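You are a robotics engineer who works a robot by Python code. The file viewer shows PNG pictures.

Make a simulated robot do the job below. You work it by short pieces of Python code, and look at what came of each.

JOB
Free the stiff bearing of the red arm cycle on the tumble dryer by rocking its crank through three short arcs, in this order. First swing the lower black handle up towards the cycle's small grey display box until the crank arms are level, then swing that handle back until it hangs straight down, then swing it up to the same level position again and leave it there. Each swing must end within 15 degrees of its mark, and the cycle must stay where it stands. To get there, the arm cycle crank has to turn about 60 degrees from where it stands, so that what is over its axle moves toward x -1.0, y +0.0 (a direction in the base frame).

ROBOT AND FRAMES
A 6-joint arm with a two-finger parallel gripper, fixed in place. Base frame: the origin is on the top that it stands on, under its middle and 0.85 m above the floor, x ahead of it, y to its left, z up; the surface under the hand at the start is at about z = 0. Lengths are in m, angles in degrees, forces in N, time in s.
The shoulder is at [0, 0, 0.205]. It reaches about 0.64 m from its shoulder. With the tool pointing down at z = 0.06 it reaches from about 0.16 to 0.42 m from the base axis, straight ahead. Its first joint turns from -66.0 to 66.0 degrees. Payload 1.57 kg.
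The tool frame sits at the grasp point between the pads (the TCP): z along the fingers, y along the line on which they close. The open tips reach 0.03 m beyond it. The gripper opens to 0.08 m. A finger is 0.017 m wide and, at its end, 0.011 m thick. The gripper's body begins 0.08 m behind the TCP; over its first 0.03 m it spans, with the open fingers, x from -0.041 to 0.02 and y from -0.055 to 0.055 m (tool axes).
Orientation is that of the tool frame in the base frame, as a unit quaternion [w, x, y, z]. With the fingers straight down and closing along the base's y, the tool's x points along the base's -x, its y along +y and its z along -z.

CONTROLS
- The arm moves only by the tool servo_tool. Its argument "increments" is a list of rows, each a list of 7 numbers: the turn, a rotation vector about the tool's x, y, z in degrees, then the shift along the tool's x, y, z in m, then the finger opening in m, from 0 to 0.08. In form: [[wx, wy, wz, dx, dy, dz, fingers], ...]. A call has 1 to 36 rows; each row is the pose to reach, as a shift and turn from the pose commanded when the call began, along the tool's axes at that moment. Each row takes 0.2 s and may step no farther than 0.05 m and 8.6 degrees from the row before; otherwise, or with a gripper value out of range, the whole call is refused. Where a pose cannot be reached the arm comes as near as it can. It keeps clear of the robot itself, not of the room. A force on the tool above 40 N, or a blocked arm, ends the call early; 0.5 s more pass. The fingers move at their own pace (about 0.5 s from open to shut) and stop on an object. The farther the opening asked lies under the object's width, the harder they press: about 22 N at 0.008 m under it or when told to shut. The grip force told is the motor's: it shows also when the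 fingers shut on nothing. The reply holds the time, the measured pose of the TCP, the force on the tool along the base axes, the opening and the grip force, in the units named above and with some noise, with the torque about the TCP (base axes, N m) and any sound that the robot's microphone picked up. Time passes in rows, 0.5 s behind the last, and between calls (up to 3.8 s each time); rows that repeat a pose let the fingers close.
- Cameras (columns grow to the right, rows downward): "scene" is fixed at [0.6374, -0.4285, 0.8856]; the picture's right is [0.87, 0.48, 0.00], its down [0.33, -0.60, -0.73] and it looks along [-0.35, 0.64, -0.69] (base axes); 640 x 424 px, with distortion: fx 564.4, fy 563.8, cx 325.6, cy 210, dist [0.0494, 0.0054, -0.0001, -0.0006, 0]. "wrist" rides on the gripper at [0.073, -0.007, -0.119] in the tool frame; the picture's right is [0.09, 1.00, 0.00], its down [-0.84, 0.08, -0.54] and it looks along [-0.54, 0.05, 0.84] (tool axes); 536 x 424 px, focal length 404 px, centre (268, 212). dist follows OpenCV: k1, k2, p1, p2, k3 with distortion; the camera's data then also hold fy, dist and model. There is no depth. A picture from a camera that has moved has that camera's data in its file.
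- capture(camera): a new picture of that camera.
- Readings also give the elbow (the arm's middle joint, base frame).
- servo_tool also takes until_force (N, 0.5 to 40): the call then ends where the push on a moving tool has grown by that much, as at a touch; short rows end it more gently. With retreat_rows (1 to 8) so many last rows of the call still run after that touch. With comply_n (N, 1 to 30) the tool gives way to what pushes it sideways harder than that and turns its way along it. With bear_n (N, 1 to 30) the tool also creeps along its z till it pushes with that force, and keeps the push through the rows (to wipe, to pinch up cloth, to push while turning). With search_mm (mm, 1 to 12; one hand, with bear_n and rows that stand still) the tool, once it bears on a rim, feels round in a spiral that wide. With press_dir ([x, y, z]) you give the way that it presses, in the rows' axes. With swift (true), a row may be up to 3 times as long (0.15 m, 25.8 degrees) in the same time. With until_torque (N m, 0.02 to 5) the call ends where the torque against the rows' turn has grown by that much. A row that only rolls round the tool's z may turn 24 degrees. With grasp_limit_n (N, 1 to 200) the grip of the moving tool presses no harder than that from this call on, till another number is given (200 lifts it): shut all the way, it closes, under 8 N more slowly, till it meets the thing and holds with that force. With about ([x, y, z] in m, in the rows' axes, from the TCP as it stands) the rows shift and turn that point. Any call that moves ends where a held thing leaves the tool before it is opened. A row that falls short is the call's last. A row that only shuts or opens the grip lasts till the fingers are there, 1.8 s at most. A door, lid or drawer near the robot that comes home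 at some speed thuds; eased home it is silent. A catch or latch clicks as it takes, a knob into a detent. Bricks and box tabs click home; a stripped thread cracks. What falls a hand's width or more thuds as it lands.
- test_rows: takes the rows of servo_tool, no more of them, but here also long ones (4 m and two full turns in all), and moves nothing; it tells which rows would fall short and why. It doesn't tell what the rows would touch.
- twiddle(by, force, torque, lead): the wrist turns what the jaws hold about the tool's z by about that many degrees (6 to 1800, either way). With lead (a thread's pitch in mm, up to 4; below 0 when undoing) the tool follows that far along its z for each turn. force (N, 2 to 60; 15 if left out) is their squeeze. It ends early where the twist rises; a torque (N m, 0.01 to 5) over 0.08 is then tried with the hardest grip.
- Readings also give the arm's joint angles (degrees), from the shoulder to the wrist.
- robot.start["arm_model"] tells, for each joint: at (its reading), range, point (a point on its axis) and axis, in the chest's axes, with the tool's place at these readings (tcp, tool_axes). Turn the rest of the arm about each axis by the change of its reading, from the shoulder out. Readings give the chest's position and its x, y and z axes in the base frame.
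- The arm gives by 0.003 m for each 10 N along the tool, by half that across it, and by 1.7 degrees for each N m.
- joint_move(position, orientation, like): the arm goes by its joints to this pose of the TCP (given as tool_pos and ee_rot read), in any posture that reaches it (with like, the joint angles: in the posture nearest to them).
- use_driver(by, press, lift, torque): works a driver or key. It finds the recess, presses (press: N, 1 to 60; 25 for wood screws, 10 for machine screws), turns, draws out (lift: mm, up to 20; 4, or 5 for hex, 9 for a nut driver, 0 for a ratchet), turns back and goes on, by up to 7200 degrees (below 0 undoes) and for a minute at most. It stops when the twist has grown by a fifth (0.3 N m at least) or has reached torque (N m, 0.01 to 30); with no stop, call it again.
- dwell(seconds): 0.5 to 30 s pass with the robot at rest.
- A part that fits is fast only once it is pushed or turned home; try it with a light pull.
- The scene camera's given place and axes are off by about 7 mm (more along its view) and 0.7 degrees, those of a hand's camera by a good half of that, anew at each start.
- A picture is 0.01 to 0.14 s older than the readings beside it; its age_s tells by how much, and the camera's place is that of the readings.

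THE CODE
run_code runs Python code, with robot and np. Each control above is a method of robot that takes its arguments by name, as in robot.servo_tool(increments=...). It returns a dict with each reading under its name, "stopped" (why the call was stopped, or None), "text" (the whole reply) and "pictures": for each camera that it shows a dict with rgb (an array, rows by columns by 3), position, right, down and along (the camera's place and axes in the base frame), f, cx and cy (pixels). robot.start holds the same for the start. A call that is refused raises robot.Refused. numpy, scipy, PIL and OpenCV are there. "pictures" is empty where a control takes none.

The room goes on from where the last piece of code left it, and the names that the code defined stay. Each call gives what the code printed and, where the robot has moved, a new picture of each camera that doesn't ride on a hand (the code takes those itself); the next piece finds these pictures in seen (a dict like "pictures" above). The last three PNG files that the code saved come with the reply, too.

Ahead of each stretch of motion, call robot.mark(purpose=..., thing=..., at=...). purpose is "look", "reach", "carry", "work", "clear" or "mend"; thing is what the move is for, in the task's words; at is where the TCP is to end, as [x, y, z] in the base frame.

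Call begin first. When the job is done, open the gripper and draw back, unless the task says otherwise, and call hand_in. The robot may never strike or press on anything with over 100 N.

Request:
begin()

```text
The code runs in /workdir/runs/start0.
time_s: 0.0
tool_pos: [0.1913, 0.0097, 0.2683]
ee_rot: [0.001, 0.0, 1.0, 0.0]
ft_force: [0.5, -0.8, -0.1]
moment: [0.01, 0.04, -0.02]
gripper_width: 0.0802
gripper_force: 0.0
joint angles: [-15.3, -6.3, 0.0, 88.4, -0.1, 97.8, 15.2]
elbow: [-0.0038, 0.0024, 0.4305]
chest position: [0.0006, -0.0005, 0.206]
chest axes: [[1.0, 0.0, 0.0], [0.0, 1.0, 0.0], [0.0, 0.0, 1.0]]
at 0 s; pictures: scene
```

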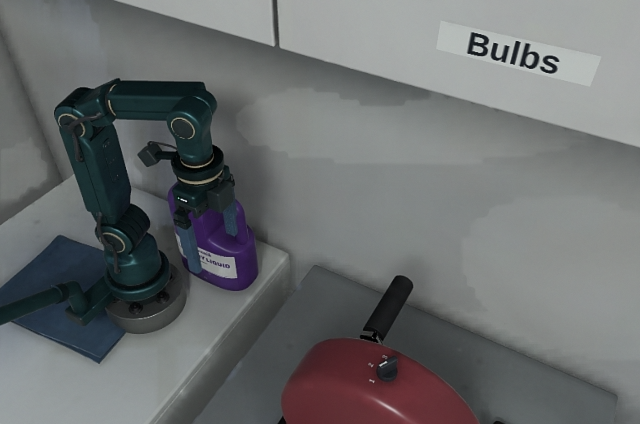

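```python
from PIL import Image
s=robot.start
for k,v in s.items():
    if k!='pictures': print(k,v)
for cam in ['scene','wrist']:
    r=robot.capture(camera=cam)
    p=r['pictures'][cam]
    print({k:v for k,v in p.items() if k!='rgb'})
    im=Image.fromarray(p['rgb']); im=im.resize((im.width*2,im.height*2),Image.LANCZOS); im.save(cam+'0.png')
    globals()[cam+'0']=p
```

```text
stopped None
text time_s: 0.0
tool_pos: [0.1913, 0.0097, 0.2683]
ee_rot: [0.001, 0.0, 1.0, 0.0]
ft_force: [0.5, -0.8, -0.1]
moment: [0.01, 0.04, -0.02]
gripper_width: 0.0802
gripper_force: 0.0
joint angles: [-15.3, -6.3, 0.0, 88.4, -0.1, 97.8, 15.2]
elbow: [-0.0038, 0.0024, 0.4305]
chest position: [0.0006, -0.0005, 0.206]
chest axes: [[1.0, 0.0, 0.0], [0.0, 1.0, 0.0], [0.0, 0.0, 1.0]]
time_s 0.0
tool_pos [0.1913, 0.0097, 0.2683]
ee_rot [0.001, 0.0, 1.0, 0.0]
ft_force [0.5, -0.8, -0.1]
moment [0.01, 0.04, -0.02]
gripper_width 0.0802
gripper_force 0.0
joint angles [-15.3, -6.3, 0.0, 88.4, -0.1, 97.8, 15.2]
elbow [-0.0038, 0.0024, 0.4305]
chest position [0.0006, -0.0005, 0.206]
chest axes [[1.0, 0.0, 0.0], [0.0, 1.0, 0.0], [0.0, 0.0, 1.0]]
arm_model {'at': [-15.29, -6.33, 0.0, 88.36, -0.08, 97.83, 15.16], 'range': [[-64.0, 64.0], [-84.0, 118.0], [0.0, 0.0], [2.0, 147.0], [-164.0, 164.0], [-115.0, 115.0], [-172.0, 172.0]], 'point': [[0.0, 0.0, -0.105], [0.0, 0.0, 0.0], [-0.0072, -0.002, 0.0676], [-0.0016, -0.0004, 0.228], [0.0543, 0.0148, 0.2598], [0.1904, 0.0102, 0.2781], [0.1906, 0.0101, 0.2191]], 'axis': [[0.0, 0.0, -1.0], [-0.2637, 0.9646, 0.0], [0.0, 0.0, 0.0], [-0.2637, 0.9646, 0.0], [0.9553, 0.2612, 0.1387], [-0.2635, 0.9646, -0.0014], [0.0029, -0.0007, -1.0]], 'slides': [False, False, False, False, False, False, False], 'tcp': [0.191, 0.01, 0.0641], 'tool_axes': [[-1.0, -0.0021, -0.0029],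 [-0.0021, 1.0, -0.0007], [0.0029, -0.0007, -1.0]]}
{'position': array([ 0.6374, -0.4285,  0.8856]), 'right': array([0.8749, 0.4844, 0.    ]), 'down': array([ 0.3325, -0.6006, -0.7272]), 'along': array([-0.3522,  0.6362, -0.6865]), 'f': 564.4, 'cx': 325.6, 'cy': 210.0, 'fy': 563.8, 'dist': array([ 0.0494,  0.0054, -0.0001, -0.0006,  0.    ]), 'model': 'radial', 'age_s': 0.043}
{'position': array([0.1164, 0.0032, 0.3877]), 'right': array([-0.0949,  0.9955, -0.0012]), 'down': array([0.834 , 0.0802, 0.5459]), 'along': array([ 0.5436,  0.0508, -0.8379]), 'f': 403.5, 'cx': 268.0, 'cy': 212.0, 'age_s': 0.033}
at 0 s; pictures: scene0.png, wrist0.png
```

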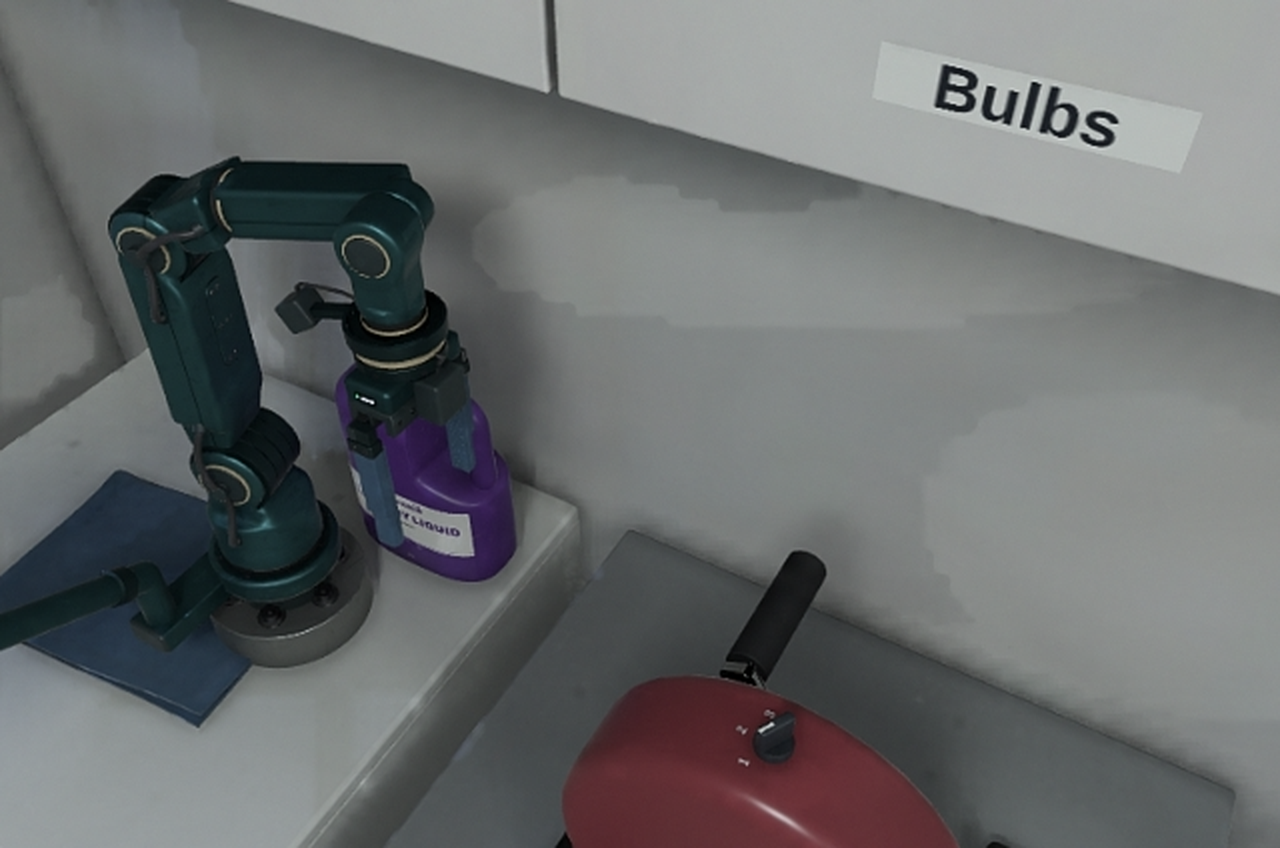

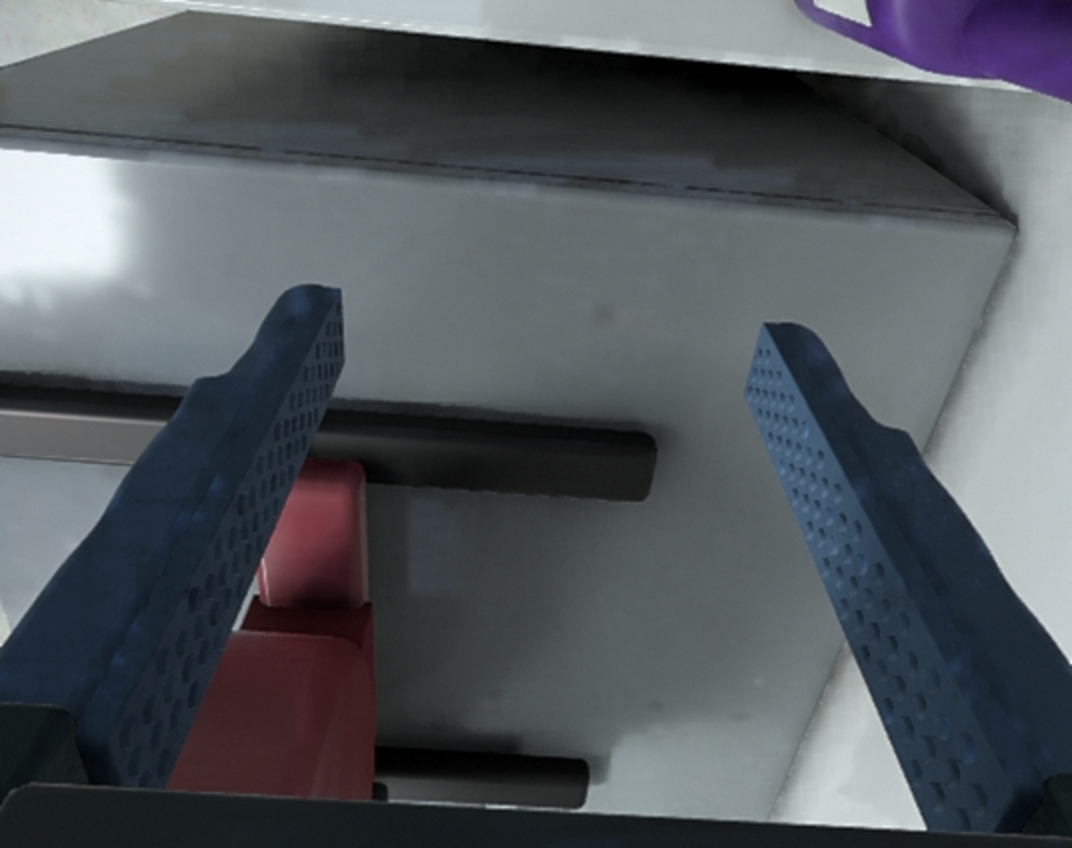

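```python
import cv2
from scipy.spatial.transform import Rotation as Rot
def ray(p,u,v):
    if 'dist' in p:
        K=np.array([[p['f'],0,p['cx']],[0,p['fy'],p['cy']],[0,0,1]])
        x,y=cv2.undistortPoints(np.array([[[u,v]]],float),K,np.array(p['dist']))[0,0]
    else:
        x,y=(u-p['cx'])/p['f'],(v-p['cy'])/p['f']
    d=np.array(p['along'])+x*np.array(p['right'])+y*np.array(p['down'])
    return np.array(p['position']),d/np.linalg.norm(d)
def proj(p,X):
    X=np.atleast_2d(X)-p['position']
    c=np.stack([X@p['right'],X@p['down'],X@p['along']],1)
    x,y=c[:,0]/c[:,2],c[:,1]/c[:,2]
    if 'dist' in p:
        k1,k2,p1,p2,k3=p['dist'];r2=x*x+y*y;g=1+k1*r2+k2*r2*r2
        x,y=x*g+2*p1*x*y+p2*(r2+2*x*x),y*g+p1*(r2+2*y*y)+2*p2*x*y
    return np.stack([p['f']*x+p['cx'],p.get('fy',p['f'])*y+p['cy']],1)
def tri(*rs):
    A=np.zeros((3,3));b=np.zeros(3)
    for o,d in rs:
        M=np.eye(3)-np.outer(d,d);A+=M;b+=M@o
    X=np.linalg.solve(A,b)
    return X.round(4),[round(float(np.linalg.norm(np.cross(X-o,d))),4) for o,d in rs]
def hit(p,u,v,ax,val):
    o,d=ray(p,u,v);return (o+d*(val-o[ax])/d[ax]).round(4)
def crop(p,box,sc,name,gamma=1):
    a=(255*(p['rgb']/255.)**gamma).astype(np.uint8)
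    im=Image.fromarray(a).crop(box);im.resize((im.width*sc,im.height*sc),Image.BICUBIC).save(name)
print('dryer corner',tri(ray(scene0,315,265),ray(wrist0,508,113)))
print('dryer far corner',hit(scene0,617,396,2,0))
print('far foot',tri(ray(scene0,497,422),ray(wrist0,294,385)))
for z in(0,0.02):
  print(z,[hit(wrist0,*uv,2,z) for uv in [(328,218),(324,250),(294,381),(292,403),(182,232)]])
for z in (0.1,.2,.25,.3,.35):print(z,hit(scene0,403,282,2,z),hit(scene0,373,332,2,z),hit(scene0,387,371,2,z))
crop(scene0,(260,250,520,424),5,'a.png',0.6)
crop(wrist0,(60,190,340,424),4,'b.png',0.6)
```

```text
dryer corner (array([ 0.2339,  0.2594, -0.022 ]), [0.0054, 0.0054])
dryer far corner [0.829  0.2315 0.    ]
far foot (array([0.6703, 0.0902, 0.0098]), [0.0067, 0.0067])
0 [array([0.3695, 0.0966, 0.    ]), array([0.4165, 0.1001, 0.    ]), array([0.6806, 0.0977, 0.    ]), array([0.7404, 0.1022, 0.    ]), array([ 0.4058, -0.0721,  0.    ])]
0.02 [array([0.3565, 0.0918, 0.02  ]), array([0.401 , 0.0951, 0.02  ]), array([0.6515, 0.0928, 0.02  ]), array([0.7082, 0.0971, 0.02  ]), array([ 0.3909, -0.0682,  0.02  ])]
0.1 [0.4459 0.2026 0.1   ] [0.4445 0.0811 0.1   ] [0.4942 0.027  0.1   ]
0.2 [0.4702 0.1222 0.2   ] [0.4691 0.0162 0.2   ] [ 0.5124 -0.031   0.2   ]
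0.25 [0.4824 0.0821 0.25  ] [ 0.4813 -0.0162  0.25  ] [ 0.5215 -0.06    0.25  ]
0.3 [0.4946 0.0419 0.3   ] [ 0.4936 -0.0486  0.3   ] [ 0.5306 -0.089   0.3   ]
0.35 [0.5068 0.0017 0.35  ] [ 0.5059 -0.0811  0.35  ] [ 0.5397 -0.1179  0.35  ]
at 0 s; pictures: a.png, b.png
```

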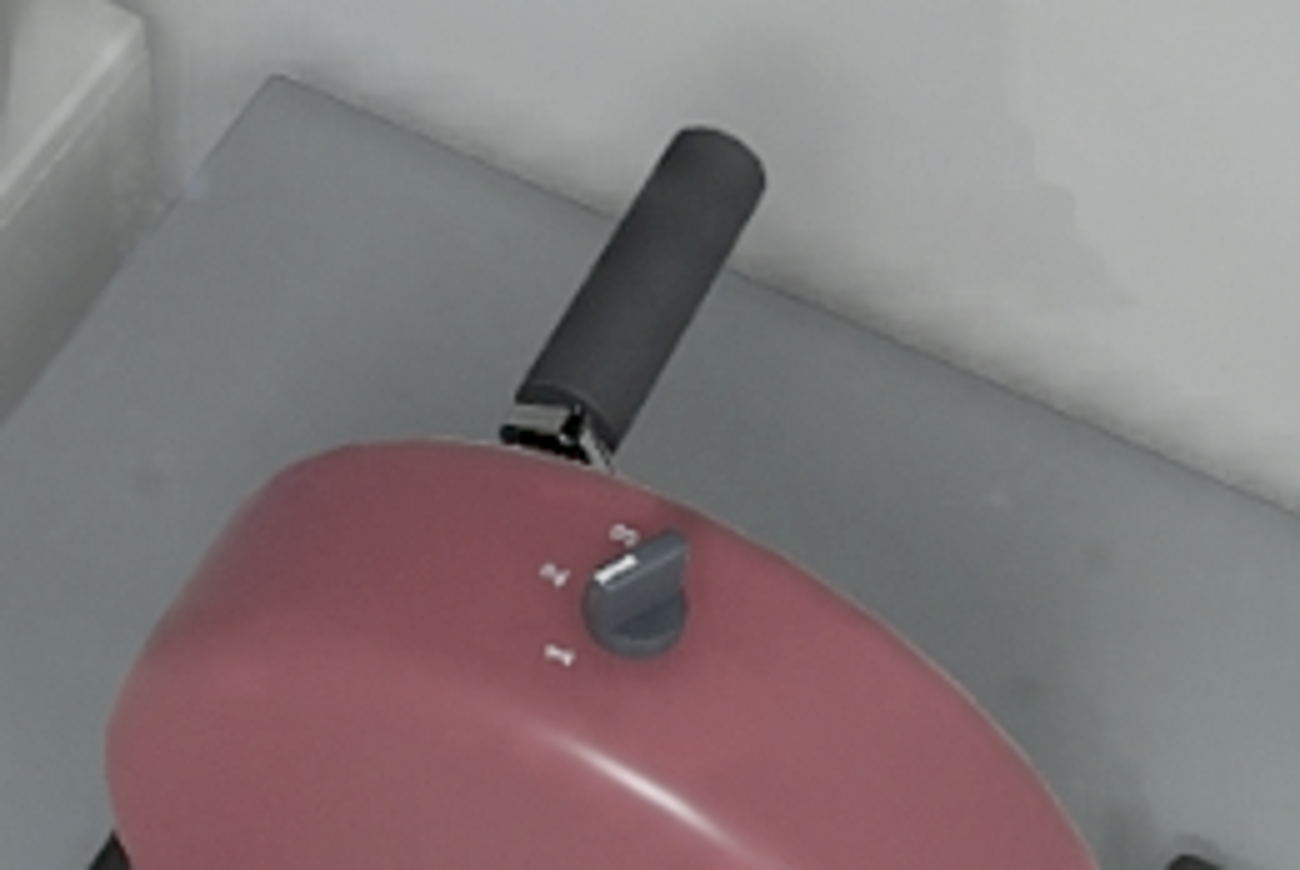

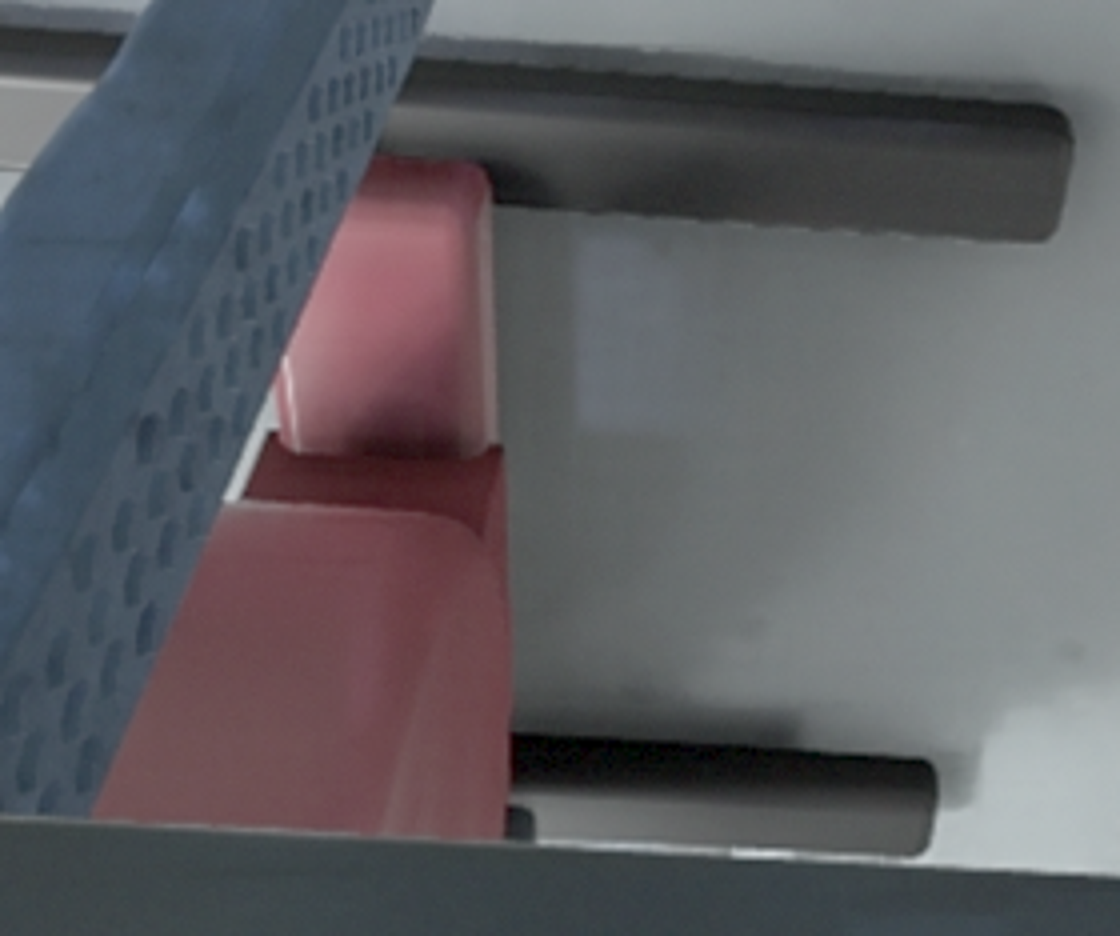

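```python
from scipy.optimize import least_squares
from scipy.spatial.transform import Slerp
am=s['arm_model']; chest=np.array([0,0,0.205])
def fk(q,pts=False):
    T=np.eye(4);P=[]
    for i in range(7):
        a=np.array(am['axis'][i]);p=np.array(am['point'][i])
        P.append(T[:3,:3]@p+T[:3,3]+chest)
        if np.linalg.norm(a)<.5: continue
        R=Rot.from_rotvec(a/np.linalg.norm(a)*np.radians(q[i]-am['at'][i])).as_matrix()
        M=np.eye(4);M[:3,:3]=R;M[:3,3]=p-R@p;T=T@M
    pos=T[:3,:3]@np.array(am['tcp'])+T[:3,3]+chest
    R=T[:3,:3]@np.array(am['tool_axes']).T
    return (pos,R,np.array(P)) if pts else (pos,R)
idx=[0,1,3,4,5,6];rng=np.array(am['range'])[idx]
def ik(pos,R,q0):
    def f(x):
        q=np.zeros(7);q[idx]=x;p,Rr=fk(q)
        return np.r_[p-pos,0.2*Rot.from_matrix(Rr@R.T).as_rotvec()]
    r=least_squares(f,np.clip(np.array(q0)[idx],rng[:,0]+.01,rng[:,1]-.01),bounds=(rng[:,0],rng[:,1]),xtol=1e-12,ftol=1e-12,gtol=1e-14)
    q=np.zeros(7);q[idx]=r.x;return q,np.linalg.norm(r.fun)
def Rp(p):
    p=np.radians(p);return np.array([[0,1,0],[np.sin(p),0,np.cos(p)],[np.cos(p),0,-np.sin(p)]]).T
def q2R(q): return Rot.from_quat([q[1],q[2],q[3],q[0]]).as_matrix()
def mkrows(P0,R0,poses):
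    return [[*map(float,Rot.from_matrix(R0.T@R).as_rotvec(degrees=True)),*map(float,R0.T@(P-P0)),float(g)] for P,R,g in poses]
def ease(n,a=0.25):
    t=np.linspace(0,1,2001);v=np.minimum(1,np.minimum(t,1-t)/a);v=np.sin(v*np.pi/2);c=np.cumsum(v);c/=c[-1]
    return np.interp(np.arange(1,n+1)/n,t,c)
for nm,X in [('lower now',[.585,-.22,.09]),('lower down',[.535,-.22,.08]),('lower level',[.635,-.22,.18]),('upper now',[.485,.035,.265]),('upper top',[.535,.035,.28]),('upper level',[.435,.035,.18])]:
    print(nm,round(np.linalg.norm(np.array(X)-chest),3))
P0=np.array(s['tool_pos']);R0=q2R(s['ee_rot'])
R1=Rp(40);P1=np.array([.485,.035,.26])-0.11*R1[:,2]
sl=Slerp([0,1],Rot.from_matrix([R0,R1]))
poses=[(P0+(P1-P0)*u,sl(u).as_matrix(),0.08) for u in ease(17)]
q=np.array(s['joint angles'])
for P,R,g in poses:
    q,e=ik(P,R,q);print(P.round(3),q.round(0),round(e,4),fk(q,True)[2][5].round(3))
rows=mkrows(P0,R0,poses)
print(robot.test_rows(increments=rows)['text'])
for th,p in [(30,40),(60,45),(90,52),(15,36),(0,31)]:
    q,e=ik(np.array([.535-.1*np.sin(np.radians(th)),.035,.178+.1*np.cos(np.radians(th))]),Rp(p),q);print(th,p,q.round(0),round(e,4))
```

```text
lower now 0.635
lower down 0.592
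lower level 0.672
upper now 0.49
upper top 0.541
upper level 0.437
[0.194 0.01  0.269] [-15.  -6.   0.  88.   0.  97.  16.] 0.0 [0.192 0.008 0.483]
[0.202 0.011 0.271] [-13.  -5.   0.  86.   1.  96.  18.] 0.0 [0.194 0.004 0.485]
[0.214 0.012 0.275] [-11.  -4.   0.  84.   3.  95.  21.] 0.0 [ 0.197 -0.002  0.488]
[0.228 0.014 0.279] [-9. -3.  0. 82.  5. 93. 25.] 0.0 [ 0.199 -0.008  0.49 ]
[0.243 0.016 0.284] [-8. -3.  0. 81.  6. 90. 29.] 0.0 [ 0.201 -0.013  0.492]
[0.258 0.018 0.288] [-7. -2.  0. 80.  7. 86. 35.] 0.0 [ 0.203 -0.016  0.492]
[0.273 0.02  0.293] [-6. -2.  0. 79.  8. 83. 40.] 0.0 [ 0.205 -0.017  0.492]
[0.289 0.021 0.297] [-6. -1.  0. 79.  8. 78. 46.] 0.0 [ 0.206 -0.017  0.491]
[0.304 0.023 0.302] [-7. -1.  0. 79.  8. 74. 52.] 0.0 [ 0.208 -0.015  0.489]
[0.319 0.025 0.306] [-8. -1.  0. 80.  6. 69. 60.] 0.0 [ 0.21  -0.012  0.487]
[0.334 0.027 0.311] [-9. -0.  0. 81.  4. 64. 67.] 0.0 [ 0.213 -0.007  0.484]
[0.349 0.029 0.315] [-11.   0.   0.  82.   1.  58.  76.] 0.0 [0.216 0.    0.481]
[0.364 0.031 0.32 ] [-13.   1.   0.  83.  -3.  53.  86.] 0.0 [0.221 0.009 0.477]
[0.378 0.032 0.324] [-15.   2.   0.  84.  -9.  49.  97.] 0.0 [0.226 0.018 0.474]
[0.39  0.034 0.328] [-16.   4.   0.  84. -14.  46. 107.] 0.0 [0.231 0.027 0.471]
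[0.398 0.035 0.33 ] [-17.   5.   0.  84. -18.  44. 113.] 0.0 [0.235 0.033 0.469]
[0.401 0.035 0.331] [-18.   5.   0.  84. -20.  44. 116.] 0.0 [0.237 0.035 0.468]
every row is in reach
30 40 [-13.  27.   0.  72. -18.  33. 114.] 0.0
60 45 [-14.  21.   0.  89. -22.  28. 119.] 0.0
90 52 [-14.  24.   0.  93. -19.  27. 118.] 0.0
15 36 [-12.  32.   0.  65. -19.  32. 114.] 0.0
0 31 [-12.  37.   0.  60. -23.  27. 117.] 0.0
at 0 s; pictures: scene
```

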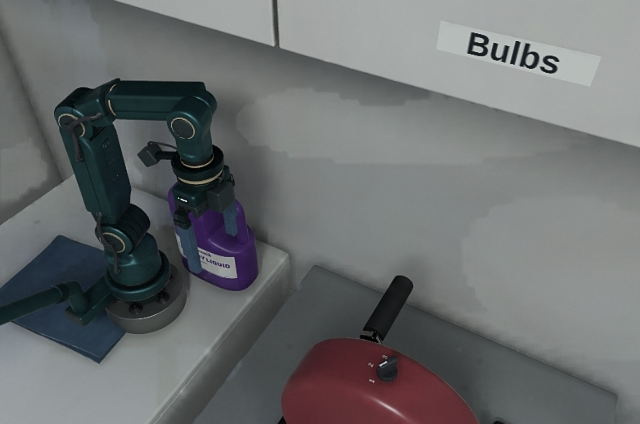

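```python
robot.mark(purpose="reach",thing="black handle of the arm cycle's crank",at=[float(x) for x in P1])
r=robot.servo_tool(increments=rows)
print(r['text'])
Pc,Rc=P1.copy(),R1.copy()
def cap(cam,name=None,g=0.8):
    p=robot.capture(camera=cam)['pictures'][cam]
    if name: crop(p,(0,0,p['rgb'].shape[1],p['rgb'].shape[0]),2,name,g)
    return p
w1=cap('wrist','w1.png');s1=cap('scene','s1.png')
print({k:v for k,v in w1.items() if k!='rgb'})
```

```text
time_s: 3.9
tool_pos: [0.4001, 0.0358, 0.3307]
ee_rot: [0.299, 0.64, 0.642, 0.299]
ft_force: [0.1, 1.0, -0.3]
moment: [0.03, 0.01, -0.02]
gripper_width: 0.0802
gripper_force: 0.0
joint angles: [-17.9, 5.1, 0.0, 83.8, -19.7, 44.2, 116.2]
elbow: [0.0402, 0.0102, 0.4283]
joints allow a turn about the tool's z of: [50.0, -280.0]
chest position: [0.0006, -0.0005, 0.206]
chest axes: [[1.0, 0.0, 0.0], [0.0, 1.0, 0.0], [0.0, 0.0, 1.0]]
{'position': array([0.305 , 0.1107, 0.4026]), 'right': array([0.6393, 0.0904, 0.7636]), 'down': array([-0.3666, -0.8371,  0.4059]), 'along': array([ 0.676 , -0.5394, -0.502 ]), 'f': 403.5, 'cx': 268.0, 'cy': 212.0, 'age_s': 0.047}
at 4 s; pictures: scene, w1.png, s1.png
```

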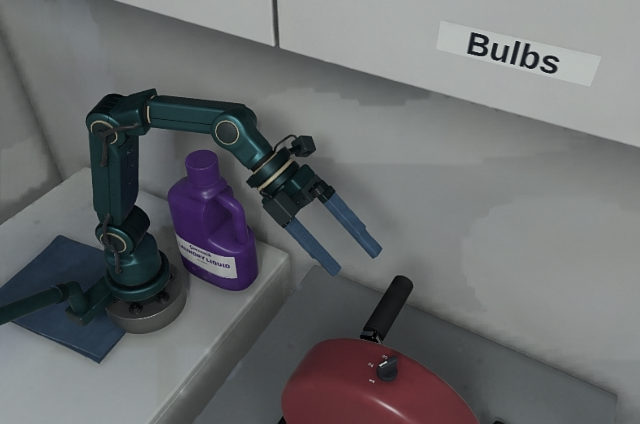

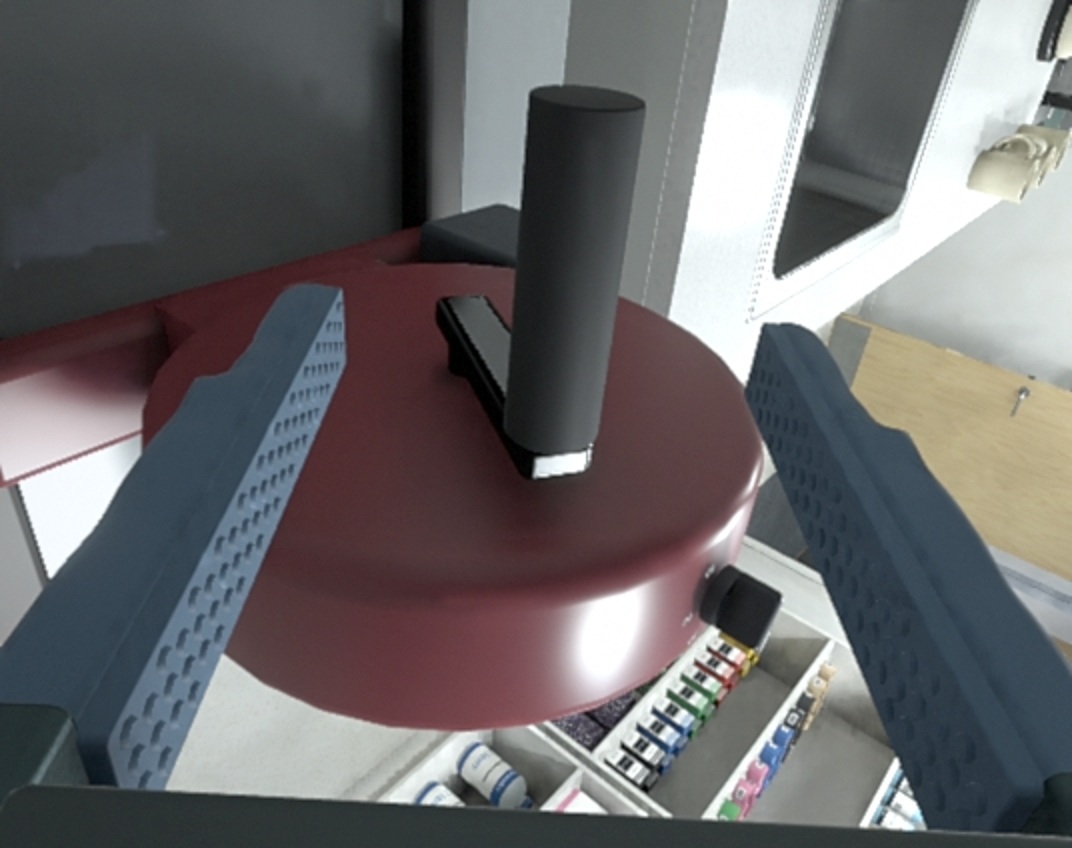

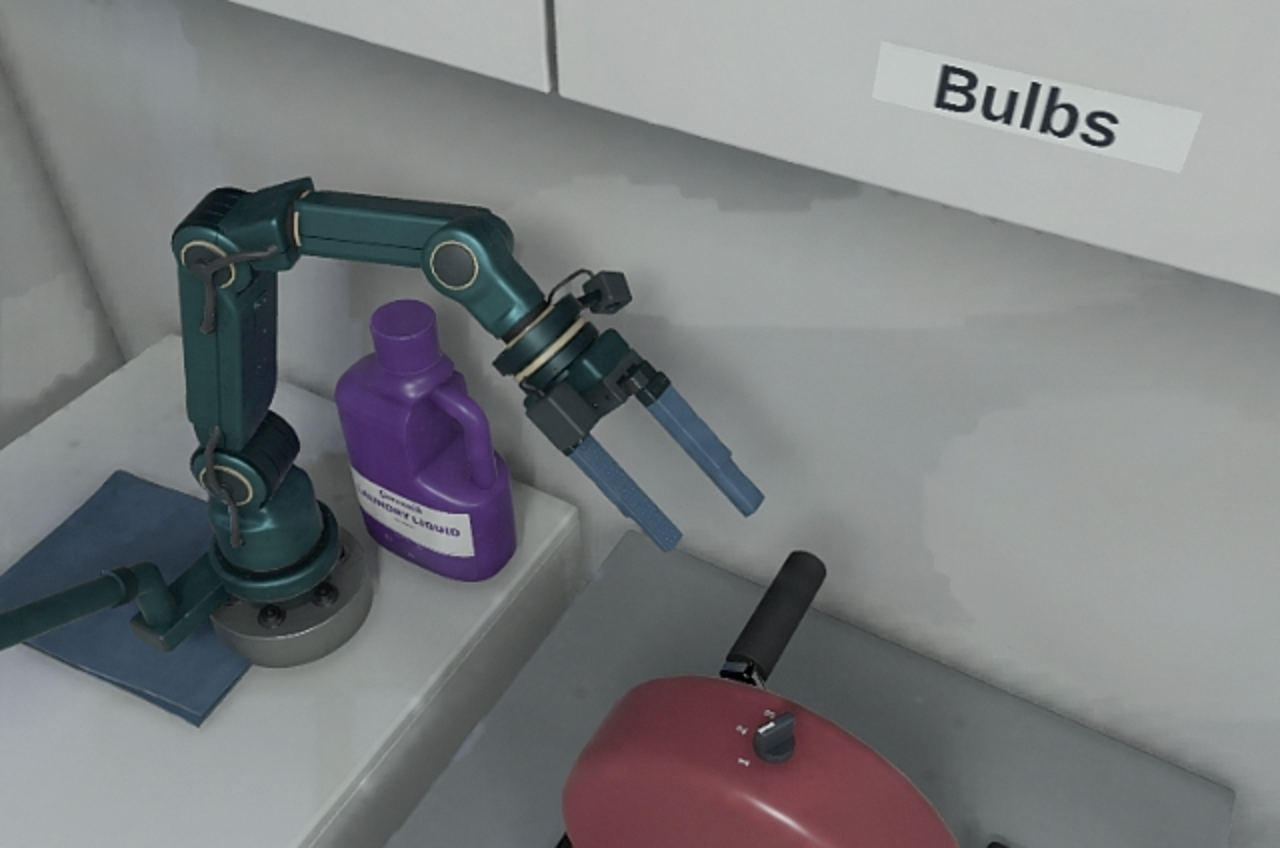

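```python
def avg(cam,n=5):
    ps=[cap(cam) for _ in range(n)]
    p=dict(ps[-1]);p['rgb']=np.mean([x['rgb'] for x in ps],0)
    for k in('position','right','down','along'):p[k]=np.mean([x[k] for x in ps],0)
    return p
w1=avg('wrist',3);s1=avg('scene',3)
crop(w1,(190,30,350,250),6,'a.png',0.5)
crop(s1,(300,220,440,400),7,'b.png',0.6)
print(tri(ray(w1,293.5,49.5),ray(s1,403.5,284)))
print(tri(ray(w1,281,228),ray(s1,369,331)))
print('knob',tri(ray(w1,384,308),ray(s1,388,362)))
Pm=np.array(r['tool_pos']);Rm=q2R(r['ee_rot'])
for sy in(-1,1):
  for sx in (-1,1):
    X=Pm+Rm@np.array([sx*.0085,sy*.04,.03]);print(sx,sy,proj(s1,X).round(1),proj(w1,X).round(1))
```

```text
(array([0.4899, 0.0667, 0.2686]), [0.0023, 0.0023])
(array([ 0.4839, -0.0383,  0.2819]), [0.0003, 0.0003])
knob (array([ 0.5364, -0.1044,  0.3464]), [0.0013, 0.0013])
-1 -1 [[333.3 271.7]] [[168.7 179.8]]
1 -1 [[339.  263.6]] [[166.8 142. ]]
-1 1 [[368.8 255.4]] [[357.3 194.3]]
1 1 [[374.4 246.9]] [[366.1 158.1]]
at 4 s; pictures: a.png, b.png
```

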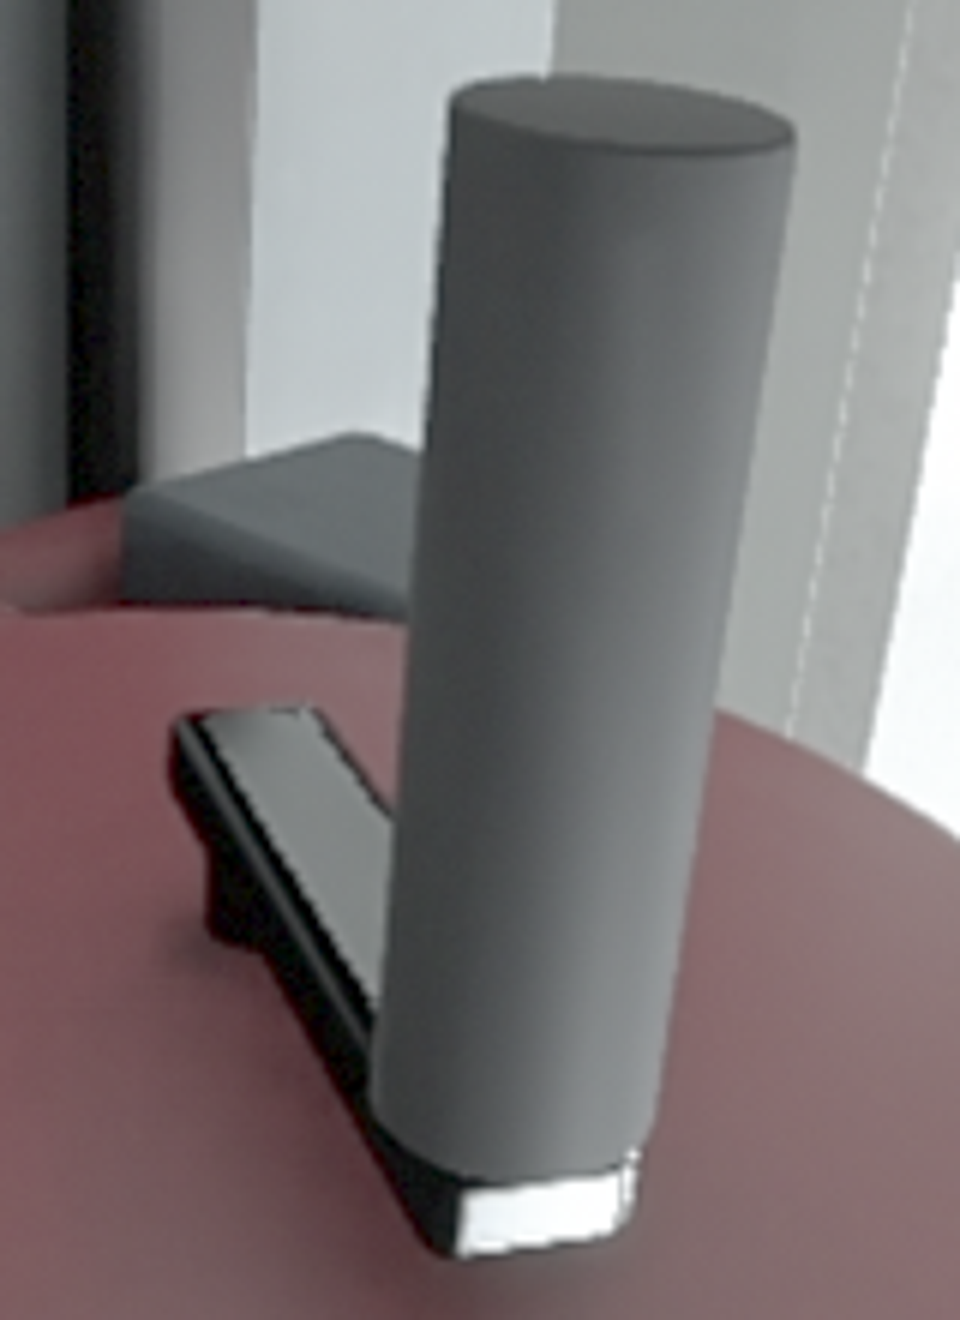

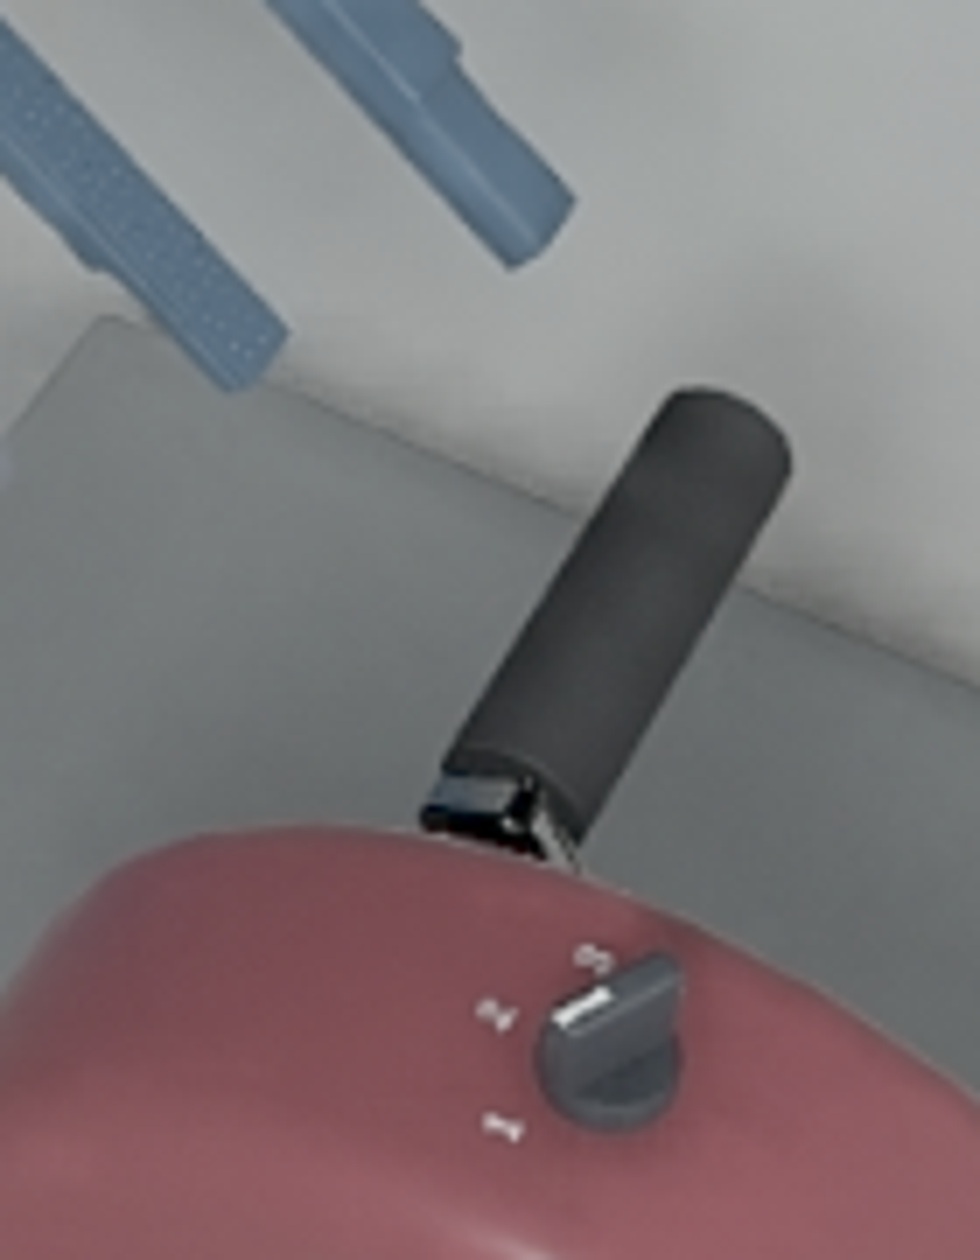

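```python
def adj(p,e):
    Rc_=np.array([p['right'],p['down'],p['along']]).T
    Rn=Rc_@Rot.from_rotvec(e[3:]).as_matrix()
    o=dict(p);o['position']=p['position']+Rc_@e[:3];o['right'],o['down'],o['along']=Rn.T
    return o
A=lambda u,v:(190+u/6,30+v/6);B=lambda u,v:(300+u/7,220+v/7);H=lambda u,v:(u/2,v/2)
ang=np.linspace(0,2*np.pi,1440,endpoint=False)
names='cx cy cz yaw rad th rh y0 y1 Rh wh fil ext hw fo dx dz'.split()
x0=np.r_[np.zeros(12),.535,-.104,.19,0,.09,.52,.015,.07,.17,.13,.045,.012,.012,.011,.042,0,0]
def unpack(x):
    m=dict(zip(names,x[12:]));m['C']=x[12:15];m['R']=Rot.from_rotvec([0,0,m['yaw']]).as_matrix();return m
def res(x,verbose=False):
    m=unpack(x);W=adj(w1,x[:6]);W0=adj(wrist0,x[:6]);S=adj(s1,x[6:12]);C,R=m['C'],m['R']
    out={}
    out['prior']=np.r_[x[:3]/.003,x[3:6]/.005,x[6:9]/np.array([.005,.005,.008]),x[9:12]/.009,(m['fil']-.012)/.004,(m['ext']-.012)/.003,m['dx']/.001,m['dz']/.01]
    u=np.array([-np.sin(m['th']),0,np.cos(m['th'])]);t=np.array([np.cos(m['th']),0,np.sin(m['th'])]);ey=np.array([0,1.,0]);h=u*m['rad']
    w=lambda X:np.atleast_2d(X)@R.T+C
    ft=lambda sx,sy:Pm+Rm@np.array([sx*.0085,sy*m['fo'],.03])
    out['fw']=(proj(W,[ft(1,-1),ft(-1,-1),ft(1,1),ft(-1,1)])-np.array([(171.5,144.5),(172.5,181),(381.5,162),(372.5,196)])).ravel()/1.5
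    out['fs']=(proj(S,[ft(-1,-1),ft(1,-1),ft(-1,1)])-np.array([B(240,391),B(290,333),B(512,270)])).ravel()
    def cyl(p,uv,X,rr):
        o,d=ray(p,*uv);n=np.cross(d,R@ey);n/=np.linalg.norm(n);X=w(X)[0]
        return (abs((X-o)@n)-rr)*p['f']/np.linalg.norm(X-o)
    out['hs']=np.array([cyl(W,A(*a),h+ey*.12,m['rh']) for a in[(449,110),(369,1105),(796,140),(655,1125)]]+[cyl(S,B(*a),h+ey*.12,m['rh']) for a in[(443,768),(668,400),(585,840),(790,480)]])*2
    def rim(p,uv,y):
        c=proj(p,w(h+ey*y+m['rh']*np.c_[np.cos(ang),0*ang,np.sin(ang)]));i=np.argmin(np.linalg.norm(c-uv,axis=1));tt=c[(i+1)%len(c)]-c[i-1];tt/=np.linalg.norm(tt);dd=c[i]-uv
        return tt[0]*dd[1]-tt[1]*dd[0]
    out['rim']=np.array([rim(W,A(*a),m['y1']) for a in[(600,76),(650,154)]]+[rim(S,B(*a),m['y1']) for a in[(700,387),(750,402)]]+[rim(W,A(*a),m['y0']) for a in[(420,1160),(500,1178)]]+[rim(S,B(*a),m['y0']) for a in[(490,747),(545,772)]])
    out['arm']=(proj(W,w([-u*m['ext']+ey*m['y0']-t*m['hw'],-u*m['ext']+ey*m['y0']+t*m['hw'],h+u*m['ext']+ey*m['y0']-t*m['hw'],h+u*m['ext']+ey*m['y0']+t*m['hw']]))-np.array([A(178,712),A(322,703),A(443,1185),A(645,1158)])).ravel()/1.5
    def hous(p,uv):
        o,d=ray(p,*uv);rr=m['Rh']-m['fil'];ww=m['wh']-m['fil']
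        if True:
            pts=np.concatenate([np.c_[rr*np.cos(ang)+m['dx'],0*ang+sy*ww,rr*np.sin(ang)+m['dz']] for sy in(-1,1)])
        X=w(pts)-o;dist=np.linalg.norm(np.cross(X,d),axis=1);i=np.argmin(dist)
        return (dist[i]-m['fil'])*p['f']/np.linalg.norm(X[i])
    out['hw']=np.array([hous(W,a) for a in [A(200,607),A(400,621),A(720,708),A(860,775),A(955,843)]+[H(*a) for a in[(730,375),(762,450),(660,668),(600,703),(540,722),(460,729),(380,722),(300,699),(230,660),(143,425)]]])
    out['hs2']=np.array([hous(S,a) for a in [B(110,870),B(200,835),B(320,824),B(600,880),B(800,985),B(970,1125)]+[H(563,800),H(900,775),H(950,835)]])
    out['knob']=np.r_[(proj(S,w([m['dx'],0,m['Rh']+m['dz']+.002]))[0]-B(610,1068))/3]
    o1,d1=ray(S,*B(107,314));o2,d2=ray(W0,508,113);n=np.cross(d1,d2);n/=np.linalg.norm(n);out['corner']=np.array([(o1-o2)@n/.003])
    if verbose:
        for k,v in out.items():print(k,np.round(v,1))
    return np.concatenate(list(out.values()))
fit=least_squares(res,x0,x_scale=0.01,loss='soft_l1',diff_step=None)
res(fit.x,True);sd=np.sqrt(np.diag(np.linalg.inv(fit.jac.T@fit.jac)))
for n,v,e in zip(names,fit.x[12:],sd[12:]):print(n,round(v,4),round(e,4))
m=unpack(fit.x);print('th',np.degrees(m['th']),'yaw',np.degrees(m['yaw']))
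def hpos(th,y=None,m=m):
    th=np.radians(th);y=(m['y0']+m['y1'])/2 if y is None else y
    return m['C']+m['R']@np.array([-np.sin(th)*m['rad'],y,np.cos(th)*m['rad']])
print(hpos(np.degrees(m['th'])))
for y in(-m['y0']-.012,-.12):print('lower level',hpos(270,y),np.linalg.norm(hpos(270,y)-chest))
```

```text
prior [-1.1 -0.5  1.2 -0.2 -0.8  0.  -0.4 -0.3 -0.7  0.6 -0.5 -0.7  1.2  0.1
  0.2 -0.2]
fw [-0.5 -0.5  0.1  0.9  0.3 -0.8 -0.2  1. ]
fs [ 1.7 -0.2  0.3  0.2 -0.3  0.7]
hs [-0.2  0.5 -0.6  3.  -0.8 -0.8 -0.4 -0.4]
rim [ 0.4  0.2  0.2  0.2  0.3 -0.7 -0.8 -0.9]
arm [-0.2 -0.3  0.5 -0.3  1.  -0.5  0.3 -0.4]
hw [ 0.7  1.1  0.3  0.2 -0.3 -1.1  0.8 -0.1  0.5  0.7 -0.3 -0.5 -0.2  0.7
 -0.3]
hs2 [-0.  -0.   0.1  0.8 -0.3 -2.8 -0.8 -0.6 -0.3]
knob [-0.6  0.1]
corner [0.4]
cx 0.529 0.002
cy -0.101 0.0021
cz 0.1917 0.0027
yaw 0.0016 0.0075
rad 0.0913 0.0025
th 0.5273 0.0111
rh 0.0148 0.0003
y0 0.07 0.0013
y1 0.1706 0.0024
Rh 0.1292 0.0021
wh 0.0407 0.0028
fil 0.0167 0.0061
ext 0.0122 0.0012
hw 0.0109 0.0007
fo 0.0415 0.0007
dx 0.0002 0.0009
dz -0.0024 0.0017
th 30.210000308408404 yaw 0.093246780895548
[0.48284013 0.0192049  0.27065418]
lower level [ 0.62041651 -0.18289356  0.19174943] 0.646948434668206
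lower level [ 0.62047832 -0.22087352  0.19174943] 0.6587518756379191
at 4 s; pictures: none, as the robot has not moved
```

```python
th0=np.degrees(m['th'])
G=hpos(th0);G[1]=0.025
poses=[(Pc+(G-Pc)*u,Rc,0.08-0.03*u) for u in ease(8,0.35)]+[(G,Rc,0.02)]*3
robot.mark(purpose="reach",thing="black handle of the arm cycle's crank",at=[float(x) for x in G])
r=robot.servo_tool(increments=mkrows(Pc,Rc,poses));print(r['text'])
Pc=G.copy();rg=r
w2=cap('wrist','w2.png',0.6);s2=cap('scene');crop(s2,(280,190,520,424),4,'s2.png',0.7)
```

```text
time_s: 6.8
tool_pos: [0.4824, 0.0245, 0.2727]
ee_rot: [0.301, 0.64, 0.641, 0.297]
ft_force: [0.9, -2.3, -2.1]
mean force: [-0.1, -1.09, 0.56]
moment: [0.07, -0.18, -0.03]
gripper_width: 0.0301
gripper_force: 21.5
joint angles: [-11.7, 26.1, 0.0, 70.8, -16.2, 34.7, 110.8]
elbow: [0.1151, 0.025, 0.398]
joints allow a turn about the tool's z of: [60.0, -280.0]
chest position: [0.0006, -0.0005, 0.206]
chest axes: [[1.0, 0.0, 0.0], [0.0, 1.0, 0.0], [0.0, 0.0, 1.0]]
at 7 s; pictures: scene, w2.png, s2.png
```

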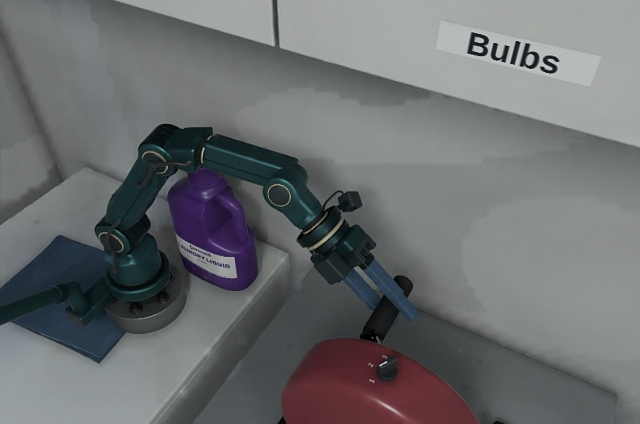

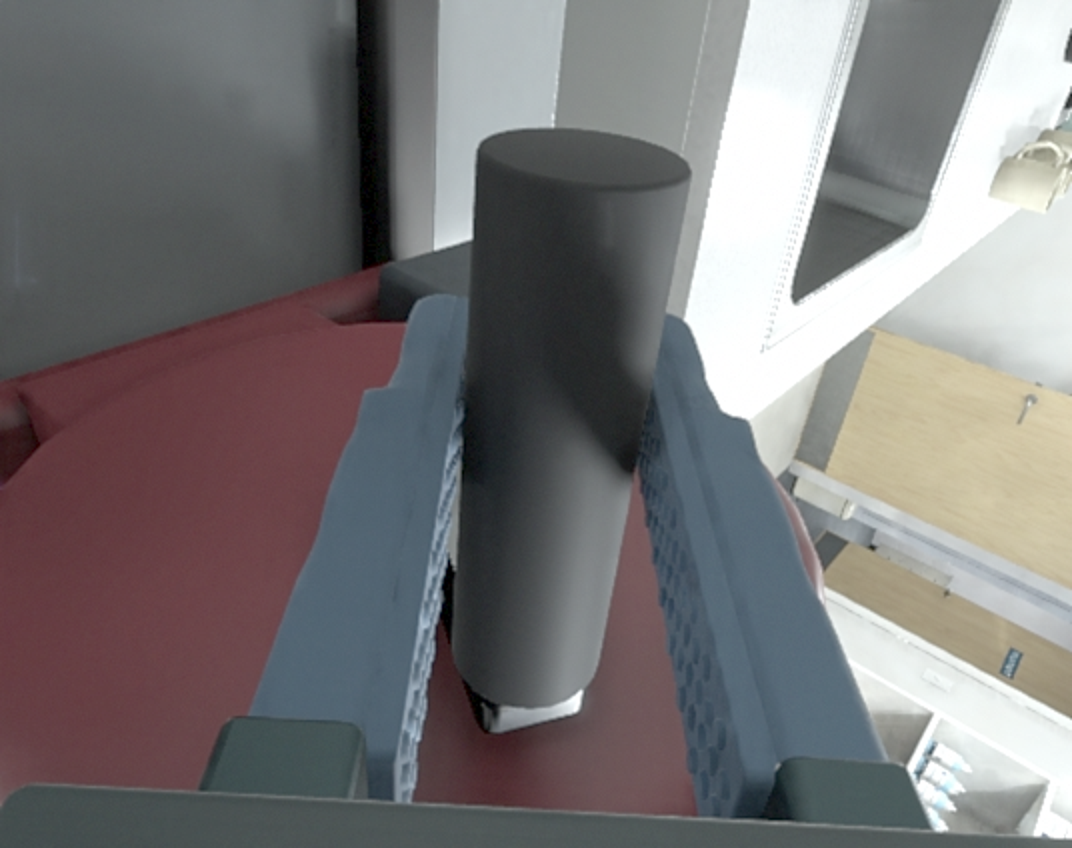

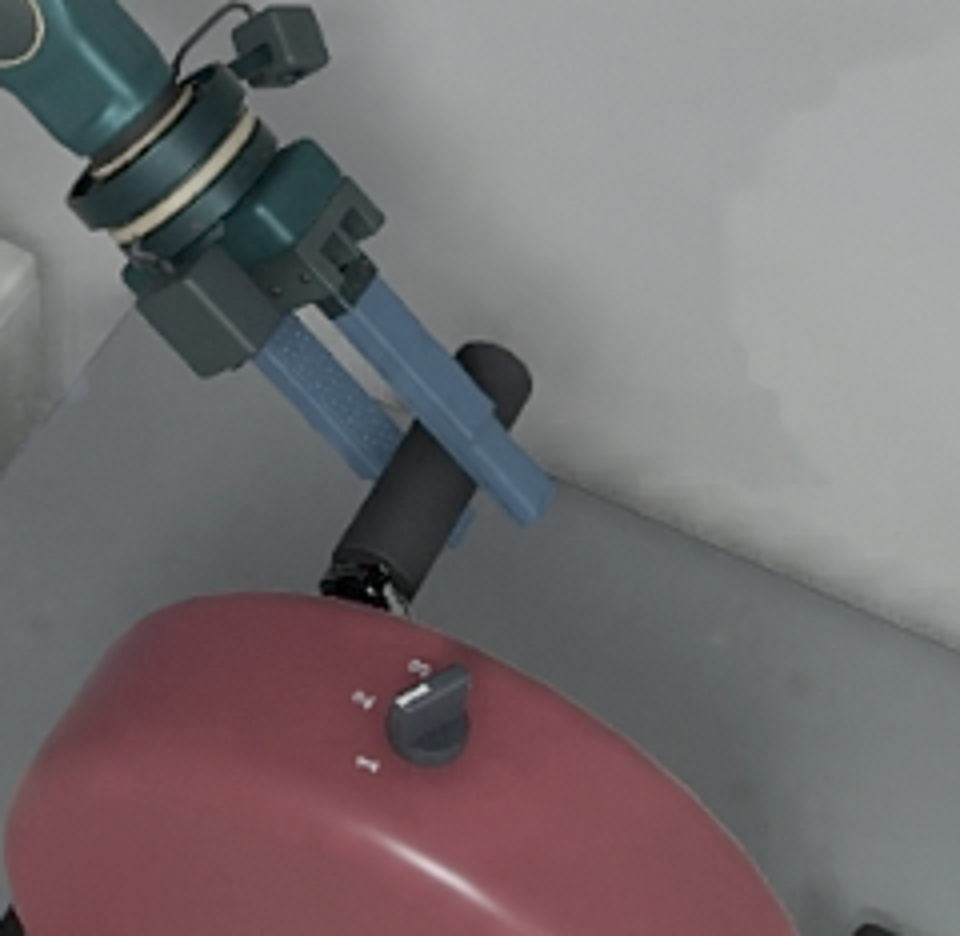

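```python
def reads(n=8):
    rs=[robot.capture(camera='wrist') for _ in range(n)]
    p=dict(rs[-1]['pictures']['wrist']);ps=[x['pictures']['wrist'] for x in rs]
    for k in('rgb','position','right','down','along'):p[k]=np.mean([x[k] for x in ps],0)
    for k in('tool_pos','ee_rot','ft_force','moment'):
        if k in rs[0]:print(k,np.mean([x[k] for x in rs],0).round(4),np.std([x[k] for x in rs],0).round(4))
    print('campos sd',np.std([x['position'] for x in ps],0))
    return p
w2=reads(4)
def extra(x,p,th,cy,r1,r0,hs):
    m=unpack(x);W=adj(p,x[:6]);C,R=m['C'],m['R'];ey=np.array([0,1.,0]);h=np.array([-np.sin(th),0,np.cos(th)])*m['rad']
    w=lambda X:np.atleast_2d(X)@R.T+C
    o_=[]
    for uv in cy:
        o,d=ray(W,*uv);n=np.cross(d,R@ey);n/=np.linalg.norm(n);X=w(h+ey*.12)[0];o_.append((abs((X-o)@n)-m['rh'])*W['f']/np.linalg.norm(X-o))
    for L,y in((r1,m['y1']),(r0,m['y0'])):
      for uv in L:
        c=proj(W,w(h+ey*y+m['rh']*np.c_[np.cos(ang),0*ang,np.sin(ang)]));i=np.argmin(np.linalg.norm(c-uv,axis=1));tt=c[(i+1)%len(c)]-c[i-1];tt/=np.linalg.norm(tt);dd=c[i]-uv;o_.append(tt[0]*dd[1]-tt[1]*dd[0])
    for uv in hs:
        o,d=ray(W,*uv);rr=m['Rh']-m['fil'];ww=m['wh']-m['fil']
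        X=w(np.concatenate([np.c_[rr*np.cos(ang)+m['dx'],0*ang+sy*ww,rr*np.sin(ang)+m['dz']] for sy in(-1,1)]))-o;dist=np.linalg.norm(np.cross(X,d),axis=1);i=np.argmin(dist);o_.append((dist[i]-m['fil'])*W['f']/np.linalg.norm(X[i]))
    return np.array(o_)
Hs=lambda L:[H(*a) for a in L]
ob2=(Hs([(476,165),(689,190),(453,645),(600,660)]),Hs([(560,128),(620,187)]),Hs([(525,708)]),Hs([(345,324),(400,322),(790,500),(820,565),(40,447)]))
f2=lambda x:np.r_[res(x[:29]),extra(x[:29],adj(w2,x[29:35]),x[17],*ob2),x[29:32]/.0007,x[32:35]/.003]
fit2=least_squares(f2,np.r_[fit.x,np.zeros(6)],x_scale=0.01,loss='soft_l1')
print(f2(fit2.x)[-18:].round(1));m2=unpack(fit2.x[:29]);print({k:np.round(v,4) for k,v in m2.items() if k in names})
print(hpos(np.degrees(m2['th']),m=m2))
```

```text
campos sd [0. 0. 0.]
[ 0.7 -0.3  0.5  0.8 -0.3 -0.2  0.   0.2 -0.   0.1  1.1  0.2  1.3  0.3
  0.7 -0.3 -0.1  0.5]
{'cx': np.float64(0.5281), 'cy': np.float64(-0.0996), 'cz': np.float64(0.191), 'yaw': np.float64(-0.0012), 'rad': np.float64(0.0919), 'th': np.float64(0.5245), 'rh': np.float64(0.0149), 'y0': np.float64(0.0692), 'y1': np.float64(0.1687), 'Rh': np.float64(0.1283), 'wh': np.float64(0.0396), 'fil': np.float64(0.0143), 'ext': np.float64(0.012), 'hw': np.float64(0.0108), 'fo': np.float64(0.041), 'dx': np.float64(0.0002), 'dz': np.float64(-0.0024)}
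[0.48226607 0.01941045 0.27055833]
at 7 s; pictures: none, as the robot has not moved
```

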